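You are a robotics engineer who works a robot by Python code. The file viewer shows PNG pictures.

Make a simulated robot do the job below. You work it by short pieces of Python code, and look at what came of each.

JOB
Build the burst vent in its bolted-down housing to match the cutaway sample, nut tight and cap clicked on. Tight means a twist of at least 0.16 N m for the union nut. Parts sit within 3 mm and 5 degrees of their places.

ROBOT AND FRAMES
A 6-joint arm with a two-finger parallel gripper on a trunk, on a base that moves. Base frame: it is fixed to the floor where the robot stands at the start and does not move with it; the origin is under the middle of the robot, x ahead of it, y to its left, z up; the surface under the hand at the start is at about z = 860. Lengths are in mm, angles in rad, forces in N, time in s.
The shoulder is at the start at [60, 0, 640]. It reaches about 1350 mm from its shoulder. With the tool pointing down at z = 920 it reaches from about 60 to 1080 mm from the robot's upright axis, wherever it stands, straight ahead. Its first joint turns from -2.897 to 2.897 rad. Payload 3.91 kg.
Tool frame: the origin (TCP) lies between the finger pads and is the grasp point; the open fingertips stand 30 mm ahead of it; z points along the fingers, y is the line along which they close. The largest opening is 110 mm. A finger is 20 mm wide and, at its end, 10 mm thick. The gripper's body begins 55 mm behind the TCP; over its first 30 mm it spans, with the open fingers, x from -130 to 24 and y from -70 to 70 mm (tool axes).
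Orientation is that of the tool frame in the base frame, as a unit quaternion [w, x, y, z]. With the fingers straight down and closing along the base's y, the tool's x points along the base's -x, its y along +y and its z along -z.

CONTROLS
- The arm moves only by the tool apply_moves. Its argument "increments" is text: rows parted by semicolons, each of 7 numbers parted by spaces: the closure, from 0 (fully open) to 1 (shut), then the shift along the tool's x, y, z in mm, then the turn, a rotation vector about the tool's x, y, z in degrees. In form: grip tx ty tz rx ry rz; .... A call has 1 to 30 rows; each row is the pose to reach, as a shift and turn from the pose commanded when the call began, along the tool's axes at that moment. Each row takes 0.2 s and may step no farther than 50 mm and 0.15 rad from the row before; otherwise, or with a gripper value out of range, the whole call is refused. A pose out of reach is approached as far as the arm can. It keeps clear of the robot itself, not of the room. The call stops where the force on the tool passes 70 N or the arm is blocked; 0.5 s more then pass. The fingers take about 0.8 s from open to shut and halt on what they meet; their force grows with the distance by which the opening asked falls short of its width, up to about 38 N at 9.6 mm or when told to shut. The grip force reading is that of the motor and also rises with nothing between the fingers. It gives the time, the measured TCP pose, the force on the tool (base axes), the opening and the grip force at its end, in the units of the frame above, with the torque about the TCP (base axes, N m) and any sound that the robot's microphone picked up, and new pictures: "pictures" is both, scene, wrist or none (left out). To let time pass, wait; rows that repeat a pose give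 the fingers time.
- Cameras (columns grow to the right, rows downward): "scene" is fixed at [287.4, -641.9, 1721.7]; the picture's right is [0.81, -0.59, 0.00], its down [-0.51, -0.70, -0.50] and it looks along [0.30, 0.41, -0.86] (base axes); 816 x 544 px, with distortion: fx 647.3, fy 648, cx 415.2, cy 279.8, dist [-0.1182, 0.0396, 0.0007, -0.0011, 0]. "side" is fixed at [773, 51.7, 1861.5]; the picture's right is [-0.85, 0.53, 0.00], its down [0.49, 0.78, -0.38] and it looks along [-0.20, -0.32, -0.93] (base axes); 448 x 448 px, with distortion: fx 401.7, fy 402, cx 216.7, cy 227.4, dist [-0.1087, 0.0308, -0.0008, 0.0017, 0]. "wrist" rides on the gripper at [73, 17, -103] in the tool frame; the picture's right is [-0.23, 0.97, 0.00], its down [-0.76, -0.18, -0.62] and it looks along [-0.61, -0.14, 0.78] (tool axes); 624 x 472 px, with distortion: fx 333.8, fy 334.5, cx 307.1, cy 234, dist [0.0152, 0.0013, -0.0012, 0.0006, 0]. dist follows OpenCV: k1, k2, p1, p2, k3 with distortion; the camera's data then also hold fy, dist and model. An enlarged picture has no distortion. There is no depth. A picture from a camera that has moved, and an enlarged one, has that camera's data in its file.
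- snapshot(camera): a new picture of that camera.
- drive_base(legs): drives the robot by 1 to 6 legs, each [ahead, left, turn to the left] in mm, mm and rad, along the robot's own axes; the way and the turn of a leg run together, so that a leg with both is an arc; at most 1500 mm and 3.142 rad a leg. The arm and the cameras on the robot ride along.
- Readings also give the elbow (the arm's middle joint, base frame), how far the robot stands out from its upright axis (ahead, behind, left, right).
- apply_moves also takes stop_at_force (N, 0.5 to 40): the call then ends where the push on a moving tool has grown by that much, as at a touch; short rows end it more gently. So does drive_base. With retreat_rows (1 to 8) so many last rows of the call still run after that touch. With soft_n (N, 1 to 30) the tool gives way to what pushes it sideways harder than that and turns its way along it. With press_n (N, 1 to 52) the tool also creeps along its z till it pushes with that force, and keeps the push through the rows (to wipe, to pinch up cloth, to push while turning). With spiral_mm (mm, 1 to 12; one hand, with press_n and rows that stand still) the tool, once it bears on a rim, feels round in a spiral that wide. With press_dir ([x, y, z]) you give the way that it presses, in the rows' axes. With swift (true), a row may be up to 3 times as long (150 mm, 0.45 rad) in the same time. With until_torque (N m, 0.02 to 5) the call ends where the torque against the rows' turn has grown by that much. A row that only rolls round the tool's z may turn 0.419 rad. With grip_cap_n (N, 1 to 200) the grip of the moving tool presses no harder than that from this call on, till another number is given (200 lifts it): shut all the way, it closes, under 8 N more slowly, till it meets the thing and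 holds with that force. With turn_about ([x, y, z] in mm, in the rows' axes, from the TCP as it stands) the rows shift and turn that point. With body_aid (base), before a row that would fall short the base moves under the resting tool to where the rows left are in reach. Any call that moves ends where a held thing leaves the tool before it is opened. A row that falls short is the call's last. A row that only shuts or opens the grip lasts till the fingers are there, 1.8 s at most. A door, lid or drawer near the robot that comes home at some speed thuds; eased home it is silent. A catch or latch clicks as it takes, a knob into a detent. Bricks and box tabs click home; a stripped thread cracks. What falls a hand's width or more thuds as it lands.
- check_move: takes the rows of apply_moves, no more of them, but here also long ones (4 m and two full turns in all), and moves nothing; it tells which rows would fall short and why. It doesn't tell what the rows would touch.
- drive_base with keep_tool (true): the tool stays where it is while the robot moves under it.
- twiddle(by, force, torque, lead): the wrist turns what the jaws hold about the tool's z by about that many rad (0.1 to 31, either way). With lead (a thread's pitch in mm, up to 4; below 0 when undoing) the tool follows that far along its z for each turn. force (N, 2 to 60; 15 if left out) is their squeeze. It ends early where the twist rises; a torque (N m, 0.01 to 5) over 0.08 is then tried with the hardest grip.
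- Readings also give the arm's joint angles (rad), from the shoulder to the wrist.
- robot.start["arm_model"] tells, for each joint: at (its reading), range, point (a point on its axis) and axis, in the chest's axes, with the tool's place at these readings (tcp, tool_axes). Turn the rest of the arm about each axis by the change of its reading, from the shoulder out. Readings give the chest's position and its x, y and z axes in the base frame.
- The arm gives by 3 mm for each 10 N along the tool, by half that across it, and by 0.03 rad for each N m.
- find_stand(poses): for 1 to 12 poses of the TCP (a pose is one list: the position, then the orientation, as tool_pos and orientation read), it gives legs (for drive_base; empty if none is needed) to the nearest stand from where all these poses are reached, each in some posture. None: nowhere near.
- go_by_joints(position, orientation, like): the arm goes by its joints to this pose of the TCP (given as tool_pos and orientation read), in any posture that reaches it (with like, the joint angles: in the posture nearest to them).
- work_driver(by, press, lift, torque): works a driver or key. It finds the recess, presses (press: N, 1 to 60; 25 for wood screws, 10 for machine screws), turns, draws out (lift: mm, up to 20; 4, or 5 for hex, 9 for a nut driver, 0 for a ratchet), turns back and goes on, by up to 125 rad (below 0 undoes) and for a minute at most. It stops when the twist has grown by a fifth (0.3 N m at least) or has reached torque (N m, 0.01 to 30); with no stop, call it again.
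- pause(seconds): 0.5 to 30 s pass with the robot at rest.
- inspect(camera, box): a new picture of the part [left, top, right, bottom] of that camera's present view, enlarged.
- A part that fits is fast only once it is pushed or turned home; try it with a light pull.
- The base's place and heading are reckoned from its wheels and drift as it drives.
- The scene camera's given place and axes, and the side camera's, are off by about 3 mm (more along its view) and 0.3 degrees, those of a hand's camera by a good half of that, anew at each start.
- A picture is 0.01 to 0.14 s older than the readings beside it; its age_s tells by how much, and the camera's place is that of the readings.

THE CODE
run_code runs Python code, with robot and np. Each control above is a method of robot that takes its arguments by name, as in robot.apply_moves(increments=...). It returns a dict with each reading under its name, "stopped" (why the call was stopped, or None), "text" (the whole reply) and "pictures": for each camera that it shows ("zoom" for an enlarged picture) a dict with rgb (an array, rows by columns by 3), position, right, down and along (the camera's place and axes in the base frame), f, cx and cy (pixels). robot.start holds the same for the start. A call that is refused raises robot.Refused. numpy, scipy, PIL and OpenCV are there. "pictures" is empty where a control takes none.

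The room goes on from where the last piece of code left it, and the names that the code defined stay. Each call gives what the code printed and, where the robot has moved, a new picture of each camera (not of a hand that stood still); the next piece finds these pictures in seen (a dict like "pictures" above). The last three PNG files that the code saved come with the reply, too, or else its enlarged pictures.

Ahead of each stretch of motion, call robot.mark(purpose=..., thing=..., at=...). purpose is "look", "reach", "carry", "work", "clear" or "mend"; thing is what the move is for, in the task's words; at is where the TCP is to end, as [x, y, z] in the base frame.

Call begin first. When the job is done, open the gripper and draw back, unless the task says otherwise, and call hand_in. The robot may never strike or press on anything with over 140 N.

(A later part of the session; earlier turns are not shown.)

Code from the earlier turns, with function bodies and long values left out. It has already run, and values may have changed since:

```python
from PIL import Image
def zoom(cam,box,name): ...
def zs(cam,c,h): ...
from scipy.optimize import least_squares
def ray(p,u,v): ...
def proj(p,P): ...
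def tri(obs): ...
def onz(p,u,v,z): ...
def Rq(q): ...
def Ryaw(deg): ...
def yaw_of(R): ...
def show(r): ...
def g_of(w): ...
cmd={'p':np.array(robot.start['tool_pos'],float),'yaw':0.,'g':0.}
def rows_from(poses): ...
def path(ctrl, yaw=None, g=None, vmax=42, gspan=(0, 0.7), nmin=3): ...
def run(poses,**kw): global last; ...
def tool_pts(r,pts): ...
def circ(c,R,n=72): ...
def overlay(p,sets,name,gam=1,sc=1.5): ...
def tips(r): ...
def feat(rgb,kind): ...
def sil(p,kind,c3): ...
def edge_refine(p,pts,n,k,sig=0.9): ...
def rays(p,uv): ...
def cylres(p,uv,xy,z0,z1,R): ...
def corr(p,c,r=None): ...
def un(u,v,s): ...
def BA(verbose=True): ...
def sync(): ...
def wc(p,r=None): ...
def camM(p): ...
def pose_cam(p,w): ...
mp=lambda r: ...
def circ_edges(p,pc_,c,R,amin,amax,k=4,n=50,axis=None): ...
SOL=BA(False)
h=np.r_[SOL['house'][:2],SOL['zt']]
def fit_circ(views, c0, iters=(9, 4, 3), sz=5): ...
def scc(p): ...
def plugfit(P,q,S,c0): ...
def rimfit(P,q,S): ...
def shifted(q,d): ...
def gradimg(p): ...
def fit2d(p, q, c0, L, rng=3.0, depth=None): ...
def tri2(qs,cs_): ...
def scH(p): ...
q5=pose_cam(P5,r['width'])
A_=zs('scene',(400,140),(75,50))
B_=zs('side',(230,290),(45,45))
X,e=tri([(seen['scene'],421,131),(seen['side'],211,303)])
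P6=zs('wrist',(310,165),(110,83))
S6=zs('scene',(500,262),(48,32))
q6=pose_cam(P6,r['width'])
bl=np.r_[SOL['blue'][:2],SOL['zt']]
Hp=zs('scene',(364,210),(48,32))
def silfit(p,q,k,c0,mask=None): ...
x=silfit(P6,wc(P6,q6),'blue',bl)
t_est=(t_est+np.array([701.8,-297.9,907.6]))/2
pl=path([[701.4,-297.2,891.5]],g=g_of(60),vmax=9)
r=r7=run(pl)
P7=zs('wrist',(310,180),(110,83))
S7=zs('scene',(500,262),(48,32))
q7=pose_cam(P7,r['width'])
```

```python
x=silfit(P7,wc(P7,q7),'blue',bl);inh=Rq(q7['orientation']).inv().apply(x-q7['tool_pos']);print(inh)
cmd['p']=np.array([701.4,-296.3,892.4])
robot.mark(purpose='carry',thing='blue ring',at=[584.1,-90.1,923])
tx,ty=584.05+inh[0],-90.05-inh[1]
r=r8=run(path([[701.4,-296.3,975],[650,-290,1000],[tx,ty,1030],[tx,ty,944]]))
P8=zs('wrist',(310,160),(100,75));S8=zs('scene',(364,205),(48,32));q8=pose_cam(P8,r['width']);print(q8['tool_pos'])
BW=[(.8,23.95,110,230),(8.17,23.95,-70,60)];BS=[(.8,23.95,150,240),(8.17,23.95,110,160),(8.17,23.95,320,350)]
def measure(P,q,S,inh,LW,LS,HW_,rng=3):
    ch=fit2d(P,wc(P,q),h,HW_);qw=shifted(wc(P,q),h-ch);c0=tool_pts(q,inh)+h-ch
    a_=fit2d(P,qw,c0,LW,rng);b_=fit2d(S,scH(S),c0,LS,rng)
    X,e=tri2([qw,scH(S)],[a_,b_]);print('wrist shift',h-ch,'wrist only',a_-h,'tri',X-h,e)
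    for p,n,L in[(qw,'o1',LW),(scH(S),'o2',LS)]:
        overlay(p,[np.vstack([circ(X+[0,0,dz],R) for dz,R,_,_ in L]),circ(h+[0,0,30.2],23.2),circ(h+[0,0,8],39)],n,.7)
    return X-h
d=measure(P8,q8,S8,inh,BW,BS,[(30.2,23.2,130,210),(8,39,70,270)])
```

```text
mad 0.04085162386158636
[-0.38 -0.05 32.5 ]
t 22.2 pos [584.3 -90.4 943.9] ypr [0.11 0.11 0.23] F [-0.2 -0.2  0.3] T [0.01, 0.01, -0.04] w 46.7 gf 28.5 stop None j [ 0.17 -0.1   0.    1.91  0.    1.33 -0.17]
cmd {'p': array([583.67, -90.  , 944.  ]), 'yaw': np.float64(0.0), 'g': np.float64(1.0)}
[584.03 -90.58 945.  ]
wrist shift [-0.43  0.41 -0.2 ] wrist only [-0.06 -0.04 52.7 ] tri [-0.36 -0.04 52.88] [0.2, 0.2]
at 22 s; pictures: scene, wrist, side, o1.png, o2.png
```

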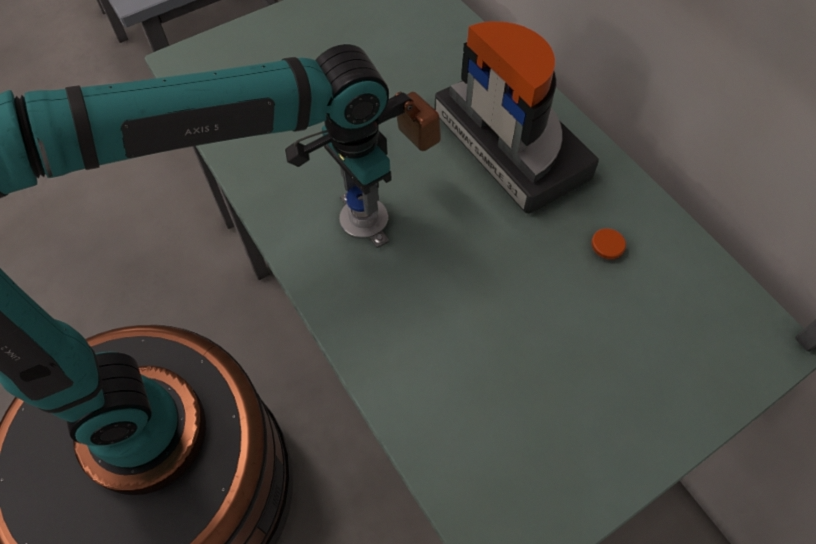

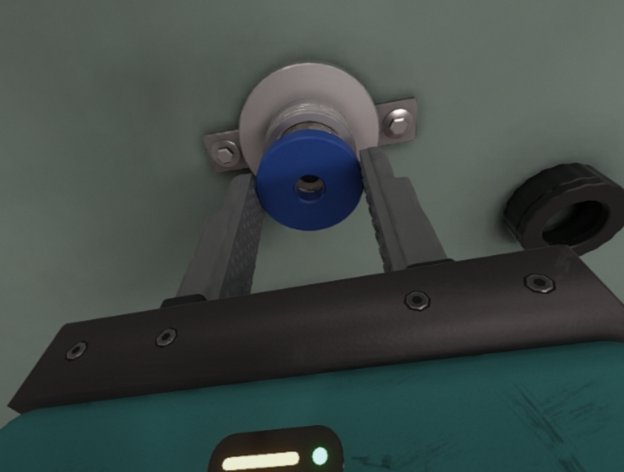

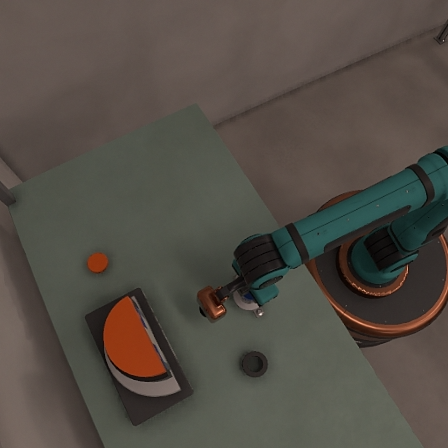

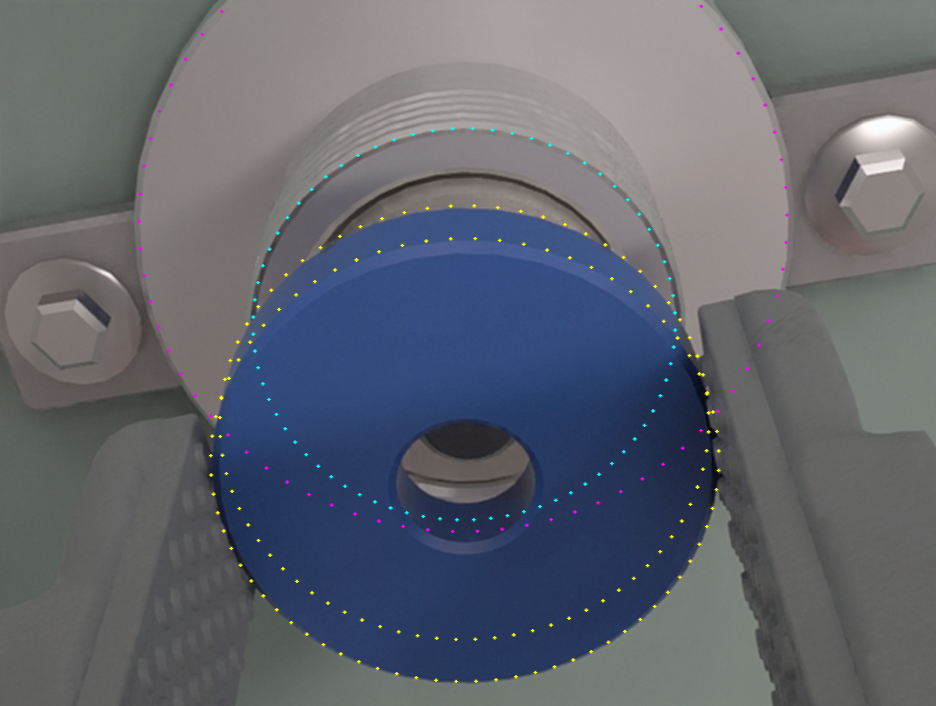

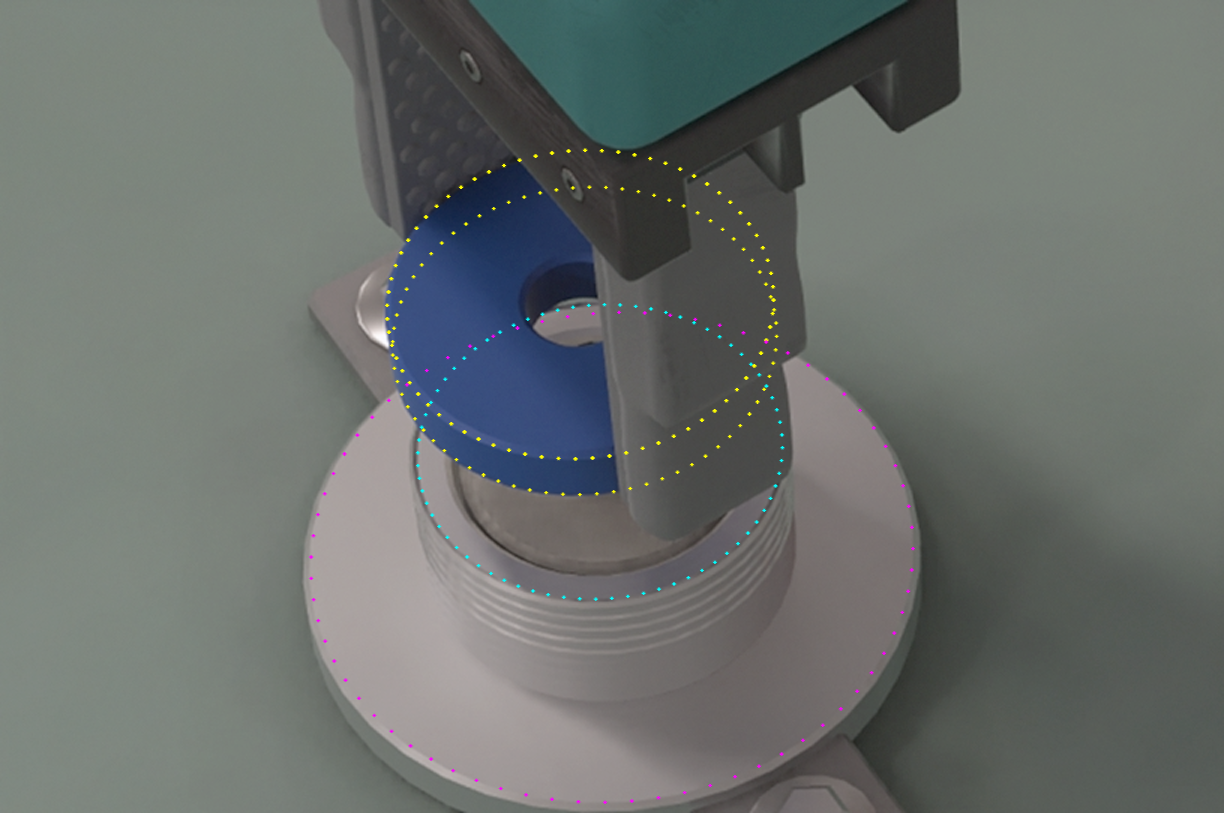

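```python
b=cmd['p']+[0.2,0,0]
pl=[(b+[0,0,-z],0,1.0) for z in(3,6,9,13,17,20,22,23.5,25)]
r=r9=run(pl,stop_at_force=5);print(r['text'][-250:])
P9=zs('wrist',(310,160),(100,75));S9=zs('scene',(364,205),(48,32));q9=pose_cam(P9,r['width']);print(q9['tool_pos'])
d=measure(P9,q9,S9,inh,BW,BS,[(8,39,70,270),(7.3,39.7,70,270)])
```

```text
t 24.9 pos [583.2 -90.6 921.3] ypr [0.11 0.11 0.23] F [ 0.1 -1.2  0.7] T [-0.02, -0.01, -0.01] w 46.7 gf 28.5 stop stopped in row 9: the force on the tool changed by as much as was asked; the commanded pose now lies on the row's line, as far along as the tool got j [ 0.17 -0.09  0.    1.94  0.    1.29 -0.17]
cmd {'p': array([583.87, -90.  , 919.  ]), 'yaw': 0, 'g': 1.0}
ion: [62.1, 0.3, 639.2]
chest axes: [[1.0, 0.0, -0.0025], [0.0, 1.0, 0.0003], [0.0025, -0.0003, 1.0]]
stopped in row 9: the force on the tool changed by as much as was asked; the commanded pose now lies on the row's line, as far along as the tool got
[583.93 -89.18 923.44]
wrist shift [ 0.35 -0.86  0.24] wrist only [ 0.55  0.12 31.58] tri [ 0.09 -0.06 30.99] [0.7, 0.7]
at 25 s; pictures: scene, wrist, side, o1.png, o2.png
```

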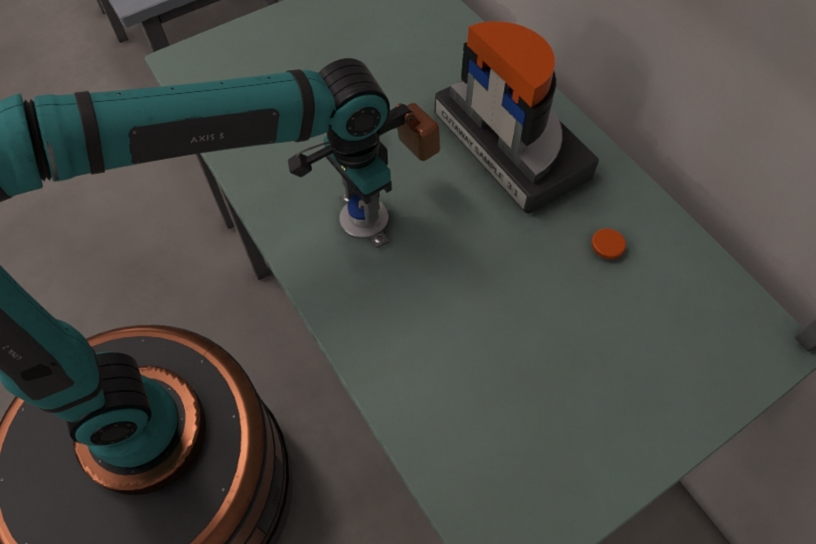

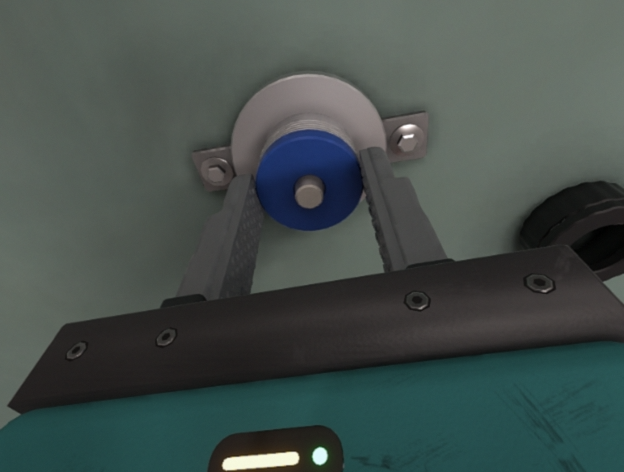

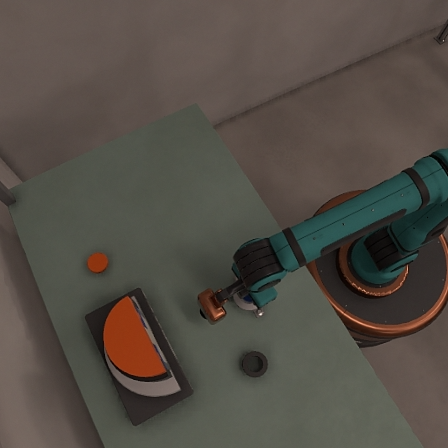

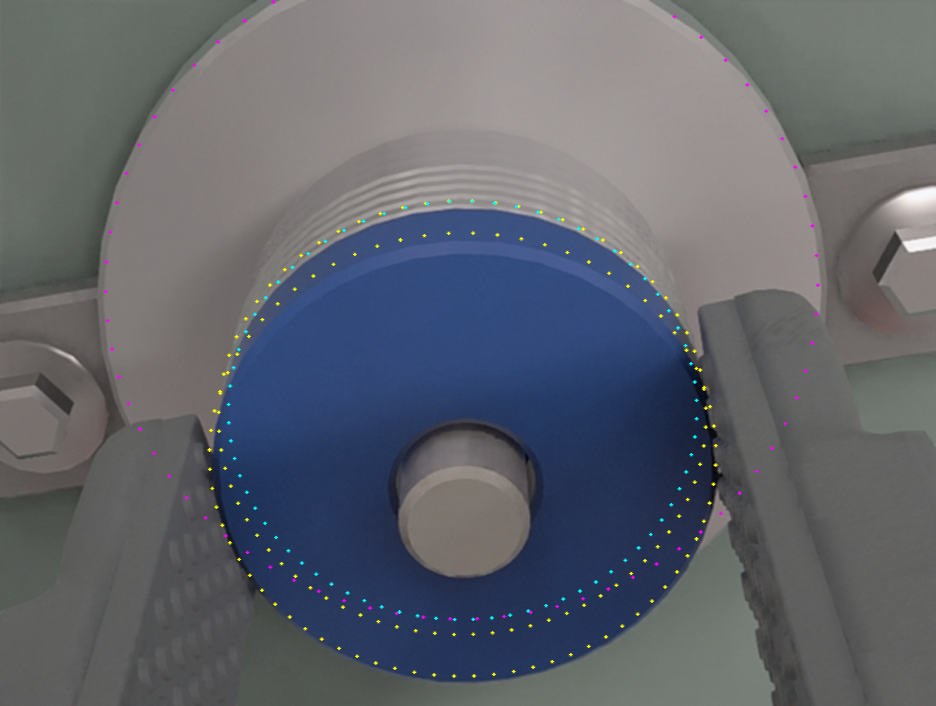

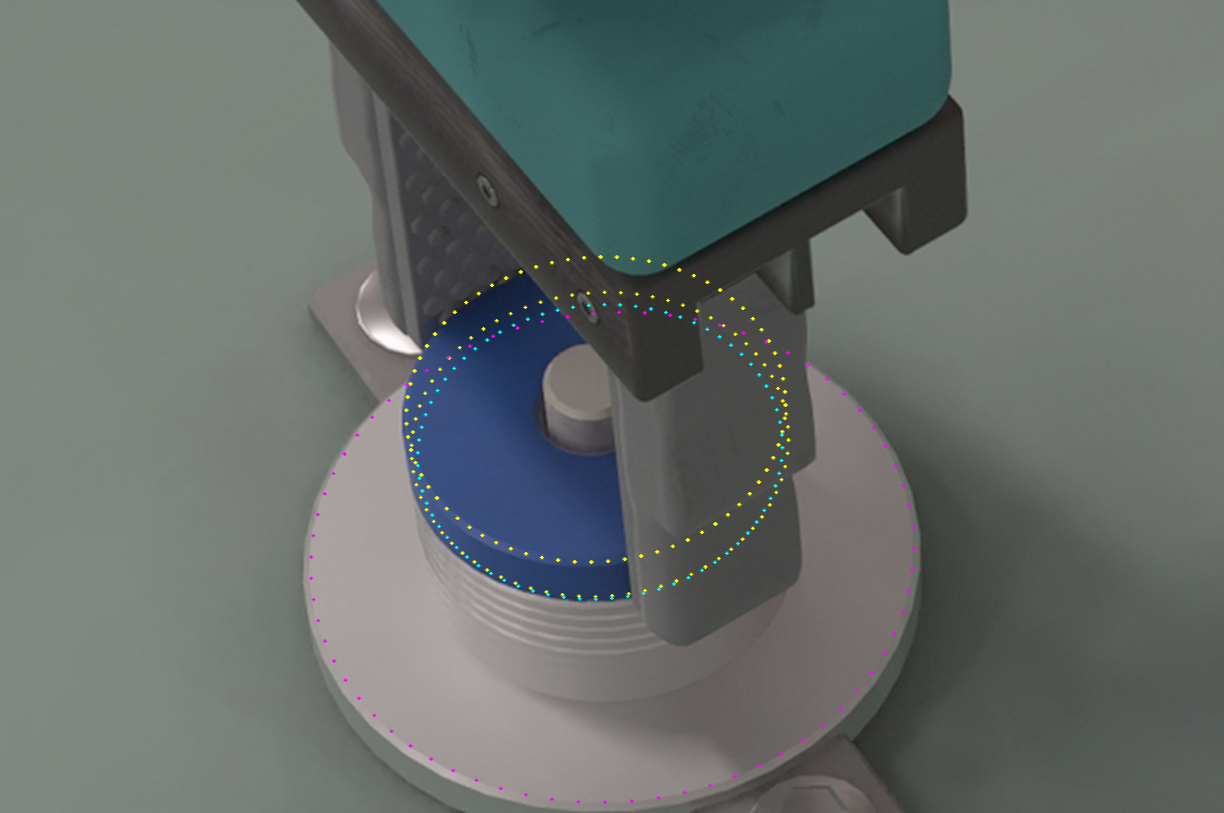

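```python
from math import comb
def path2(target,up,down,ztop,yaw=None,g=None,vmax=40,gspan=(0.1,0.7),via=None):
    p0=cmd['p'];T=np.array(target,float);a=p0+[0,0,up];b=T+[0,0,down]
    P=np.array([a,[a[0],a[1],ztop]]+([via] if via is not None else [])+[[b[0],b[1],ztop],b]);n=len(P)-1;t=np.linspace(0,1,400)[:,None]
    C=np.vstack([p0,sum(comb(n,i)*t**i*(1-t)**(n-i)*P[i] for i in range(n+1)),T])
    s=np.r_[0,np.cumsum(np.linalg.norm(np.diff(C,axis=0),axis=1))];L=s[-1]
    yaw=cmd['yaw'] if yaw is None else yaw;g=cmd['g'] if g is None else g
    y0,y1=up*.7/L,1-down*.7/L
    for N in range(4,31):
        k=(np.arange(N)+.5)/N;v=np.sin(np.minimum(1,np.minimum(k/0.22,(1-k)/0.33))*np.pi/2);v/=v.sum();f=np.cumsum(v)
        fy=np.clip((f-y0)/(y1-y0),0,1)
        if v.max()*L<=vmax and np.diff(np.r_[0,fy]).max()*abs(yaw-cmd['yaw'])<=8.4:break
    return [(np.array([np.interp(fi*L,s,C[:,j]) for j in range(3)]),cmd['yaw']+yi*(yaw-cmd['yaw']),cmd['g']+np.clip((fi-gspan[0])/(gspan[1]-gspan[0]),0,1)*(g-cmd['g'])) for fi,yi in zip(f,fy)]
cmd['p']=np.array([583.8,-90.0,922.3])
nt=np.r_[SOL['nut'][:2],SOL['zt']]
robot.mark(purpose='clear',thing='blue ring',at=[584,-90,922])
run([(cmd['p'],0,g_of(62))])
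pl=path2([nt[0],nt[1],898],20,35,985,yaw=70,g=g_of(80))
for p in pl:print(p[0],round(p[1]))
t=robot.check_move(increments=rows_from(pl))['text'];print(t);assert 'every row' in t
robot.mark(purpose='reach',thing='union nut',at=[667.5,57.2,897])
r=r10=run(pl)
P10=zs('wrist',(310,185),(125,94));S10=zs('scene',(356,132),(48,32));q10=pose_cam(P10,r['width']);print(q10['tool_pos'])
for p,n in[(wc(P10,q10),'o1'),(scc(S10),'o2')]:
    overlay(p,[tips(q10),circ(nt+[0,0,25],29.9),circ(nt+[0,0,.5],29.9),circ(nt+[0,0,26],18.8)],n,.55)
Hp=zs('scene',(364,210),(48,32));overlay(scH(Hp),[circ(h+[0,0,45],6.1,24),circ(h+[0,0,38.4],24)],'o3',.7,1)
```

```text
t 25.4 pos [582.7 -91.  921.1] ypr [0.11 0.11 0.23] F [ 0.2  0.2 -0.5] T [0.02, 0.04, -0.03] w 61.8 gf 0.1 stop None j [ 0.17 -0.09  0.    1.94  0.    1.29 -0.17]
cmd {'p': array([583.8, -90. , 922.3]), 'yaw': 0, 'g': 0.4363636363636364}
[583.8  -90.   928.88] 0
[584.1  -89.47 946.63] 3
[592.36 -74.94 962.59] 11
[603.79 -54.84 969.78] 19
[615.68 -33.93 972.82] 27
[627.67 -12.84 973.01] 35
[639.6    8.13 970.54] 43
[651.24  28.61 964.82] 51
[661.87  47.3  953.81] 59
[667.48  57.15 934.33] 66
[667.49  57.19 915.09] 70
[667.49  57.19 902.42] 70
[667.49  57.19 898.  ] 70
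every row is in reach
t 28.7 pos [666.8  57.1 897.1] ypr [70.21  0.32 -0.06] F [-0.5 -0.7 -0.2] T [0.05, 0.04, 0.02] w 79.0 gf 0.1 stop None j [-0.1   0.04  0.    1.84 -0.    1.25 -1.13]
cmd {'p': array([667.49,  57.19, 898.  ]), 'yaw': np.float64(70.0), 'g': np.float64(0.2727272727272727)}
[668.02  57.55 898.98]
at 29 s; pictures: scene, wrist, side, o1.png, o2.png, o3.png
```

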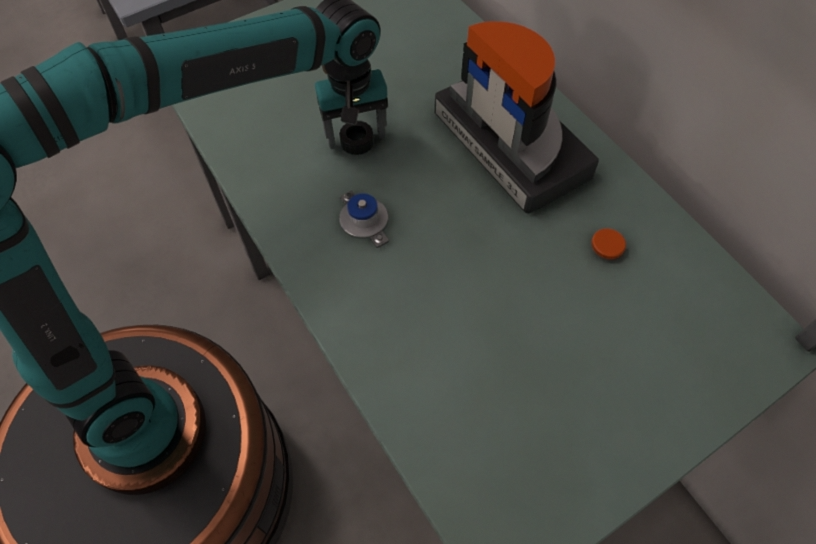

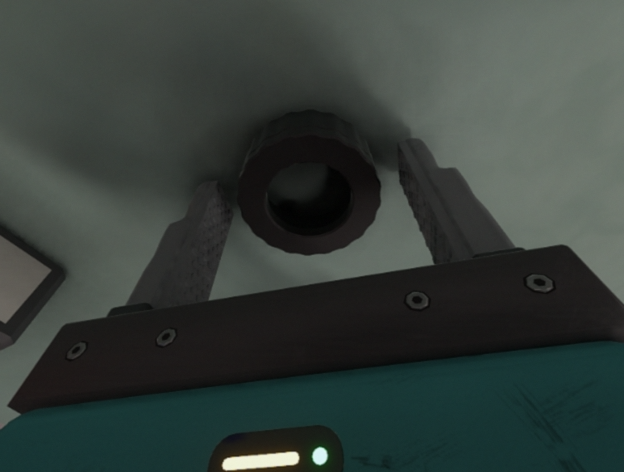

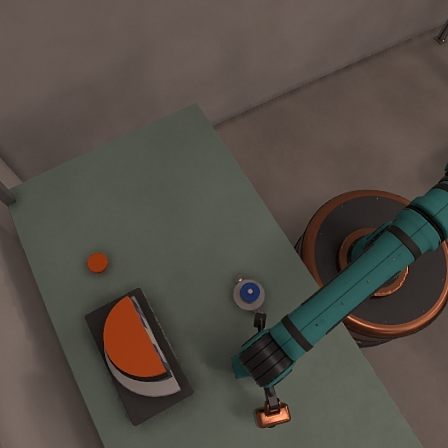

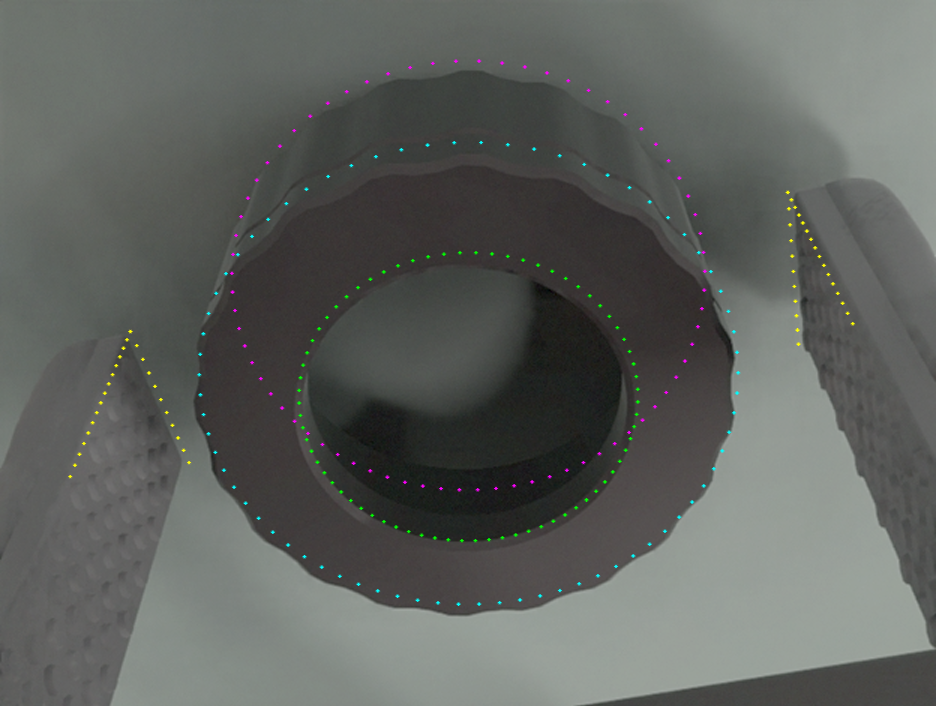

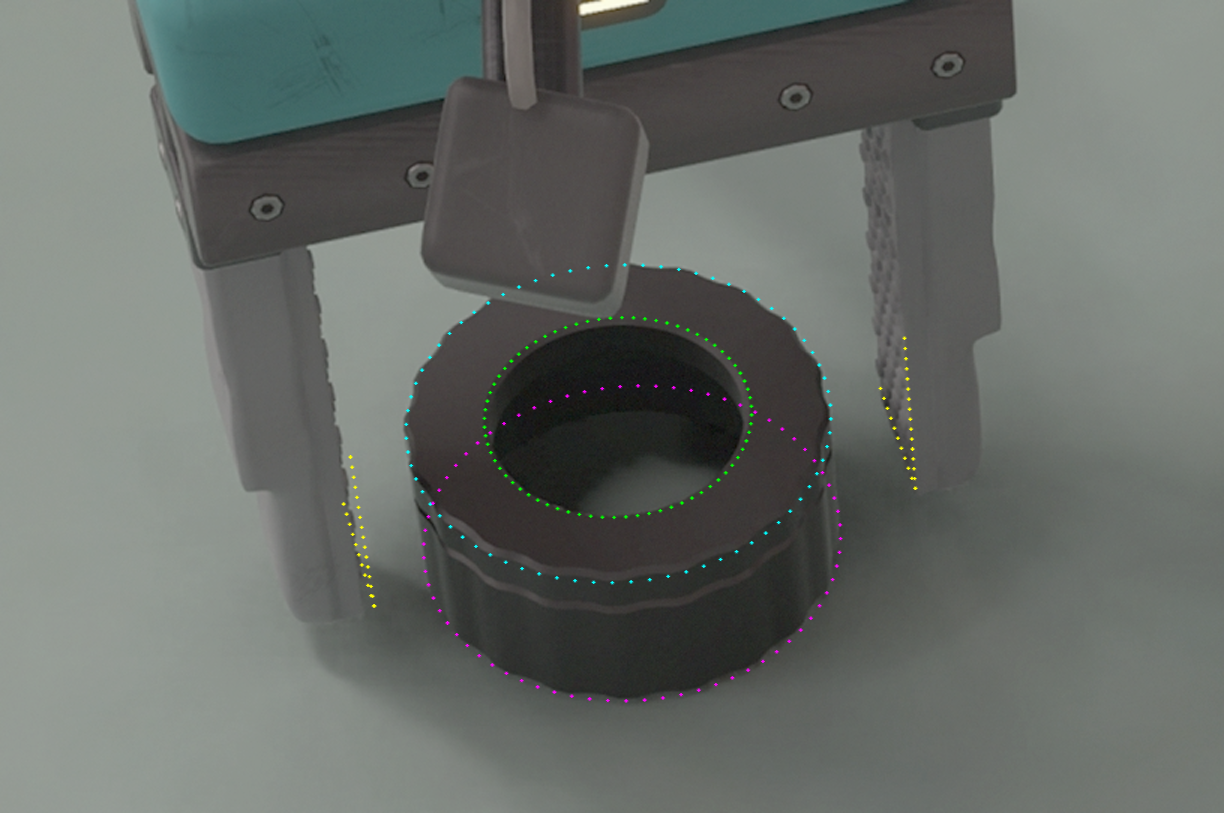

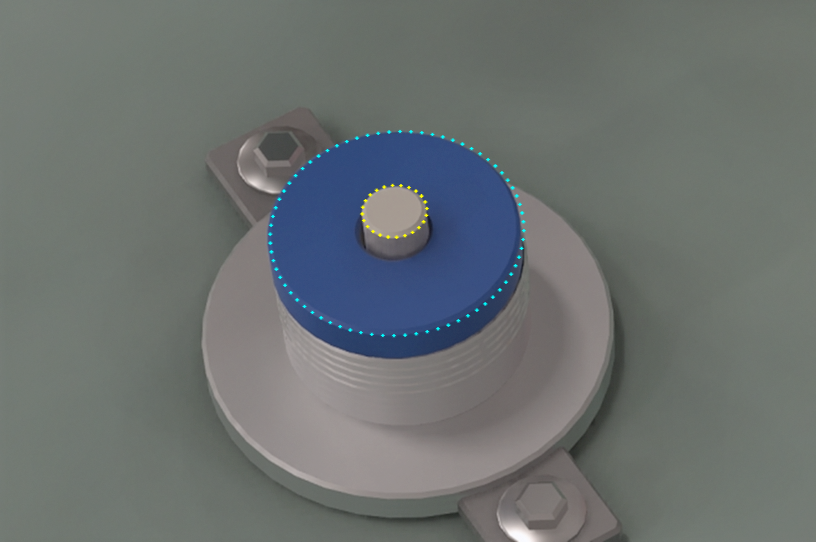

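```python
NW=[(26,18.9,0,360)]
x=fit2d(P10,wc(P10,q10),nt,NW);print(x-nt,Rq(q10['orientation']).inv().apply(x-q10['tool_pos']))
r=r11=run([(cmd['p']+[0.2,0.3,-0.5],70,1.0)])
P11=zs('wrist',(310,182),(100,76));S11=zs('scene',(356,132),(48,32));q11=pose_cam(P11,r['width']);print(q11['tool_pos'])
x=fit2d(P11,wc(P11,q11),nt,NW);print(x-nt,Rq(q11['orientation']).inv().apply(x-q11['tool_pos']))
x2=fit2d(P11,wc(P11,q11),nt,NW,depth=5);print(x2-nt,Rq(q11['orientation']).inv().apply(x2-q11['tool_pos']))
for p,n,c_ in[(wc(P11,q11),'o1',x),(scc(S11),'o2',nt)]:
    overlay(p,[tips(q11),circ(c_+[0,0,25],29.9),circ(c_+[0,0,.8],29.9),circ(c_+[0,0,26],18.9)],n,.55)
```

```text
[0.99 0.76 0.61] [-0.77 -0.25 38.76]
t 29.6 pos [667.2  57.3 896.8] ypr [70.21  0.25  0.04] F [ 0.4  0.7 -0.6] T [0.03, -0.05, 0.01] w 58.9 gf 29.4 stop None j [-0.1   0.04  0.    1.84 -0.    1.25 -1.13]
cmd {'p': array([667.69,  57.49, 897.5 ]), 'yaw': 70, 'g': 1.0}
[668.35  57.62 898.69]
[1.07 0.79 0.64] [-0.68 -0.09 38.44]
[ 1.54  1.47 -0.35] [-1.49 -0.3  39.44]
at 30 s; pictures: scene, wrist, side, o1.png, o2.png
```

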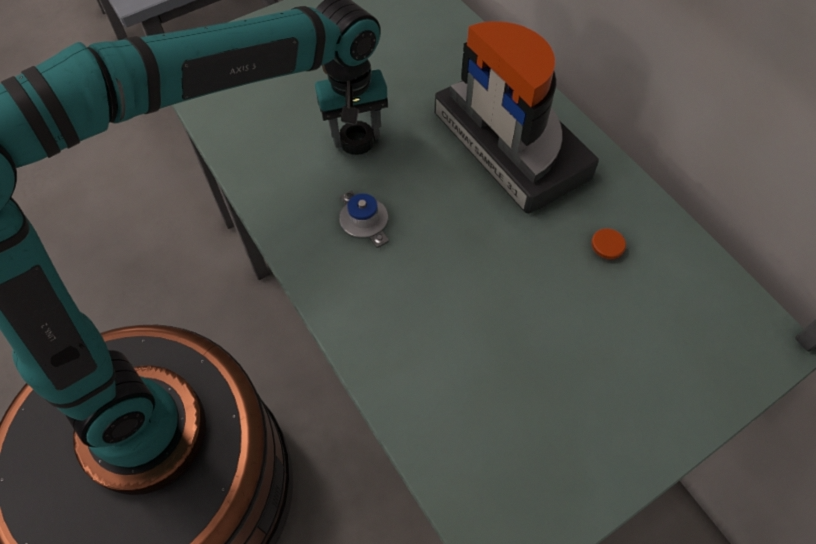

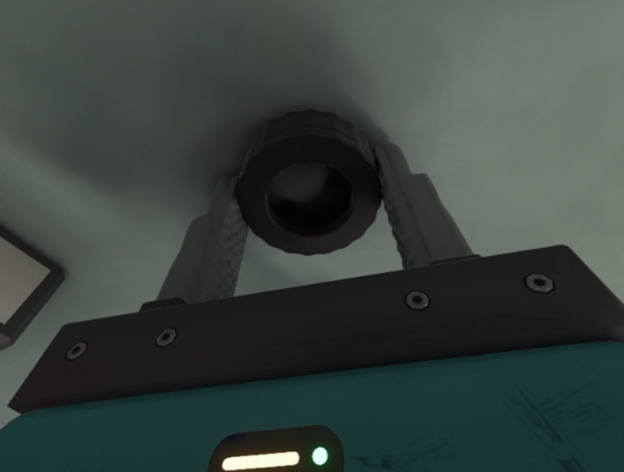

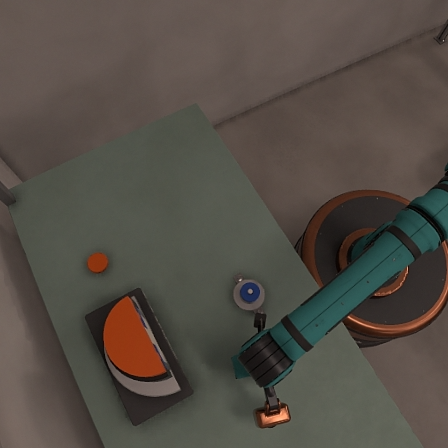

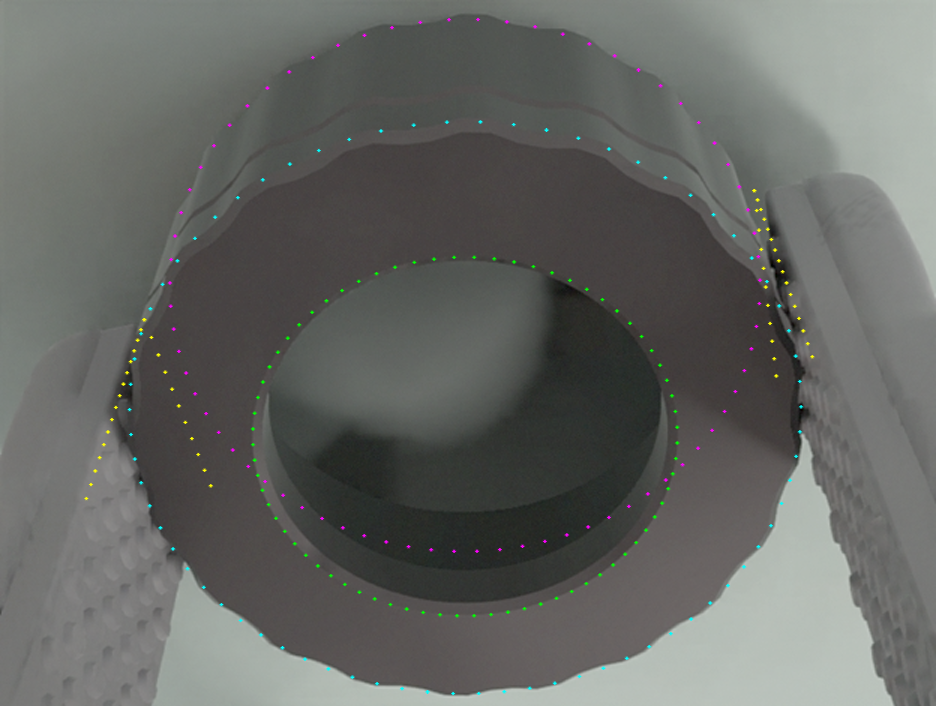

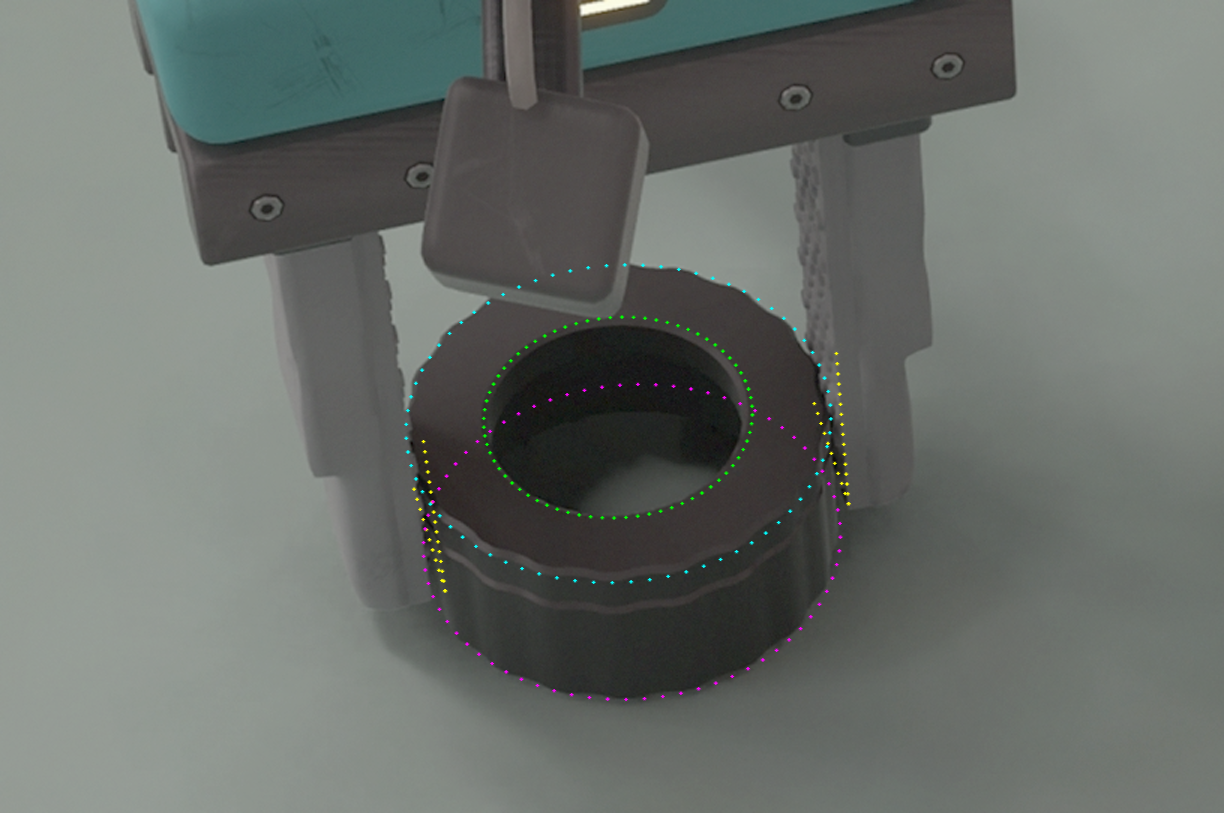

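```python
inh=np.array([-0.7,-0.1,38.4])
cmd['p']=np.array([667.3,56.9,898.0])
T=h+[0,0,48]-Ryaw(145).apply(inh)
pl=path2(T,25,8,1000,yaw=145)
for p in pl:print(p[0],round(p[1]))
t=robot.check_move(increments=rows_from(pl))['text'];print(t);assert 'every row' in t
robot.mark(purpose='carry',thing='union nut',at=[584.5,-90.4,922])
r=r12=run(pl);print(r['text'])
P12=zs('wrist',(310,160),(130,98));S12=zs('scene',(364,203),(48,32));q12=pose_cam(P12,r['width']);print(q12['tool_pos'])
NS=[(.8,29.9,150,205),(.8,29.9,265,330),(25,29.9,110,190)]
d=measure(P12,q12,S12,inh,NW,NS,[(8,39,145+80,145+260),(7.3,39.7,145+80,145+260)])
```

```text
[667.3   56.9  904.38] 70
[667.3   56.9  921.65] 72
[664.94  52.7  943.99] 80
[657.66  39.72 961.99] 88
[647.76  22.08 973.88] 96
[636.81   2.58 981.09] 104
[625.44 -17.69 984.71] 112
[613.93 -38.19 985.16] 119
[602.52 -58.53 982.18] 127
[592.13 -77.04 974.75] 135
[585.54 -88.8  962.26] 141
[584.56 -90.53 950.29] 145
[584.56 -90.53 946.  ] 145
every row is in reach
t 32.8 pos [584.4 -90.9 944.8] ypr [144.98  -0.18  -0.18] F [ 0.3 -0.5 -0.7] T [0.01, -0.01, -0.02] w 58.9 gf 28.8 stop None j [ 0.17 -0.1   0.    1.91  0.    1.33 -2.7 ]
cmd {'p': array([584.56, -90.53, 946.  ]), 'yaw': np.float64(145.0), 'g': np.float64(1.0)}
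clock: 32.8
tool_pos: [584.4, -90.9, 944.8]
orientation: [-0.002, 0.954, -0.301, -0.001]
wrist_force: [0.3, -0.5, -0.7]
wrist_torque: [0.01, -0.01, -0.02]
width: 58.9
grip_force: 28.8
joint angles: [0.173, -0.101, 0.0, 1.906, 0.003, 1.333, -2.704]
elbow: [47.4, 1.3, 1234.1]
joints allow a turn about the tool's z of: [5.585, -0.175]
robot x, y, heading: [-1.4, -1.6, 0.002]
stands out: [659.0, 305.0, 305.0, 305.0]
chest position: [62.1, 0.3, 639.2]
chest axes: [[1.0, 0.0, -0.0025], [0.0, 1.0, 0.0003], [0.0025, -0.0003, 1.0]]
[584.79 -89.74 945.47]
wrist shift [-1.8   0.13  0.53] wrist only [-1.42  0.86 47.93] tri [-0.72 -0.19 49.09] [0.6, 0.6]
at 33 s; pictures: scene, wrist, side, o1.png, o2.png
```

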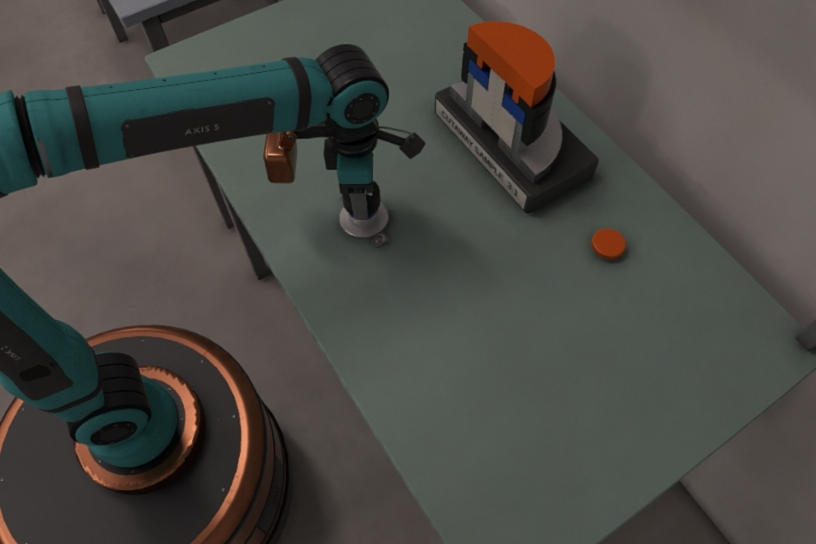

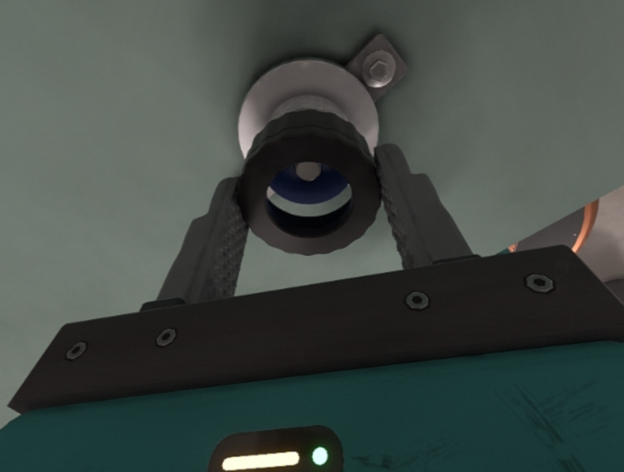

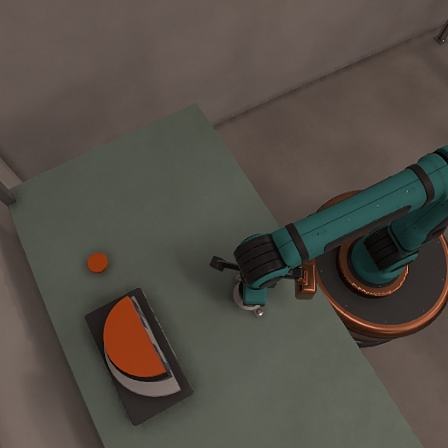

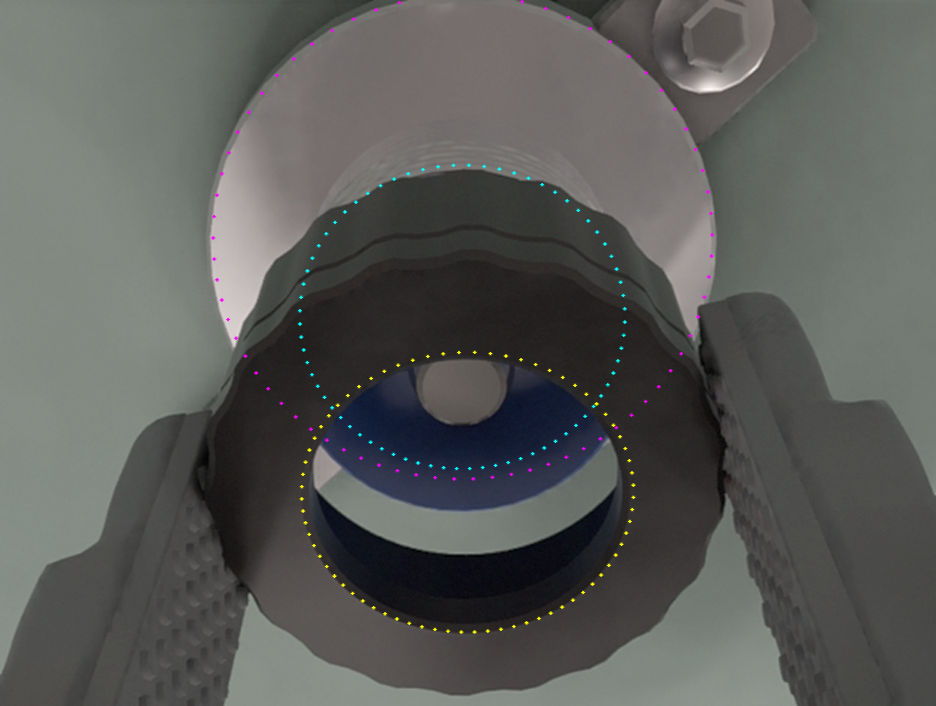

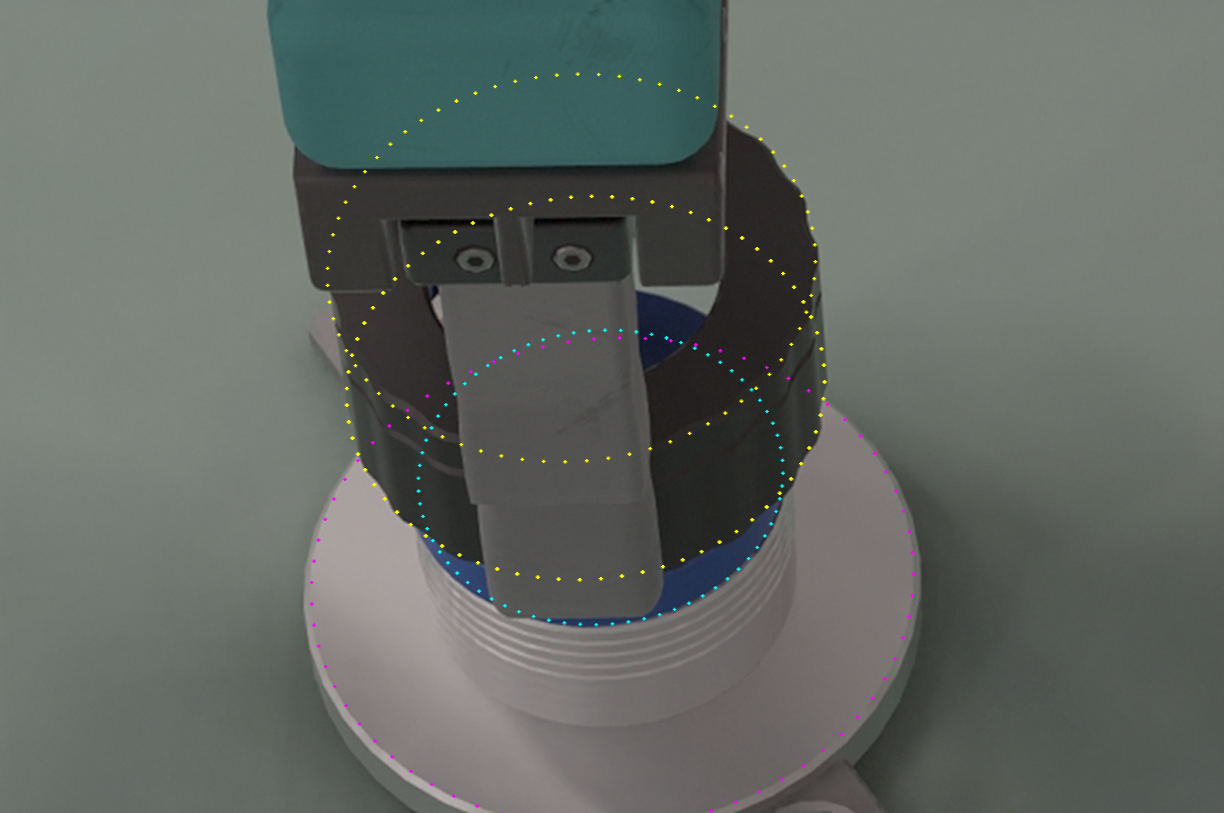

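```python
P12b=zs('wrist',(310,190),(70,53))
NS=[(.8,29.75,150,205),(.8,29.75,265,330),(25,29.75,335,375),(26,18.9,275,320)]
d=measure(P12b,q12,S12,inh,NW,NS,[(38.4,23.95,132-45,132+45),(45,6.0,132-90,132+90)])
```

```text
wrist shift [-0.95 -0.9  -0.01] wrist only [-0.55 -0.19 47.38] tri [-0.39 -0.26 48.07] [0.2, 0.2]
at 33 s; pictures: o1.png, o2.png
```

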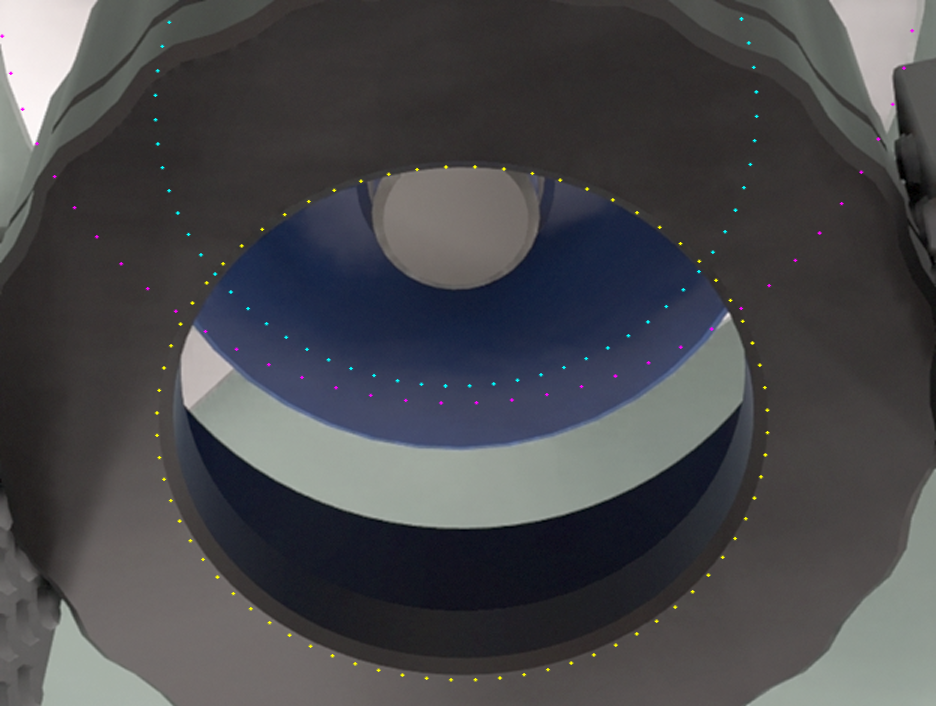

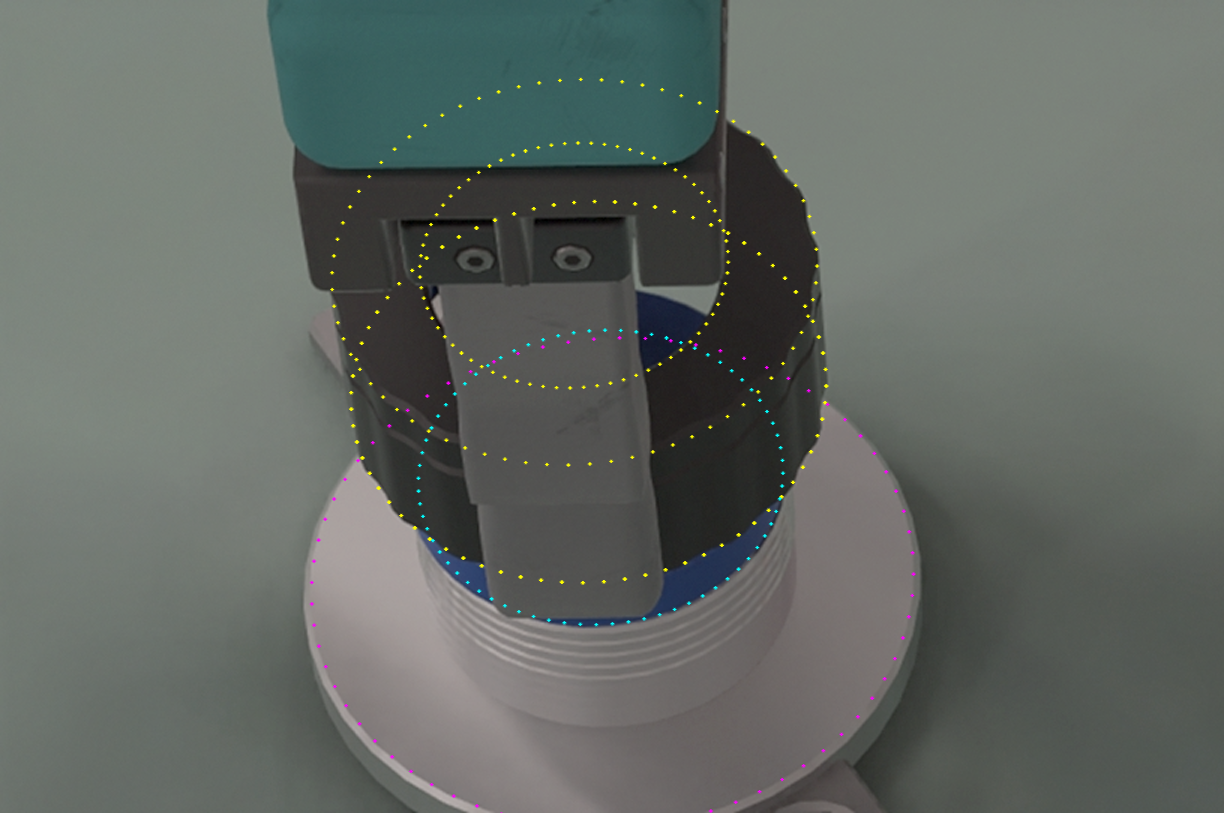

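```python
b=cmd['p']+[0.4,0.25,0]
pl=[(b+[0,0,-z],145,1.0) for z in(4,7.5,10.5,14,17,19.5,22,24,26,28)]
r=r13=run(pl,stop_at_force=5);print(r['text'][-250:])
P13=zs('wrist',(310,160),(130,98));S13=zs('scene',(364,208),(48,32));q13=pose_cam(P13,r['width']);print(q13['tool_pos'])
STEM=[(45,6.0,132-90,132+90),(46,5.3,132+90,132+270)]
d=measure(P13,q13,S13,inh,NW,NS,STEM)
```

```text
t 35.0 pos [585.1 -90.1 924.2] ypr [144.98  -0.18  -0.18] F [-0.6  0.1  1.3] T [0.01, 0.03, 0.02] w 58.9 gf 28.5 stop stopped in row 9: the force on the tool changed by as much as was asked; the commanded pose now lies on the row's line, as far along as the tool got j [ 0.17 -0.09  0.    1.94  0.    1.3  -2.7 ]
cmd {'p': array([584.96, -90.28, 918.  ]), 'yaw': 145, 'g': 1.0}
2.0, 0.3, 639.2]
chest axes: [[1.0, -0.0001, -0.0024], [0.0001, 1.0, 0.0004], [0.0024, -0.0004, 1.0]]
stopped in row 9: the force on the tool changed by as much as was asked; the commanded pose now lies on the row's line, as far along as the tool got
[585.16 -89.59 924.96]
wrist shift [-1.14 -0.23  0.28] wrist only [-0.33  0.57 27.11] tri [-0.03  0.16 27.77] [0.1, 0.1]
at 35 s; pictures: scene, wrist, side, o1.png, o2.png
```

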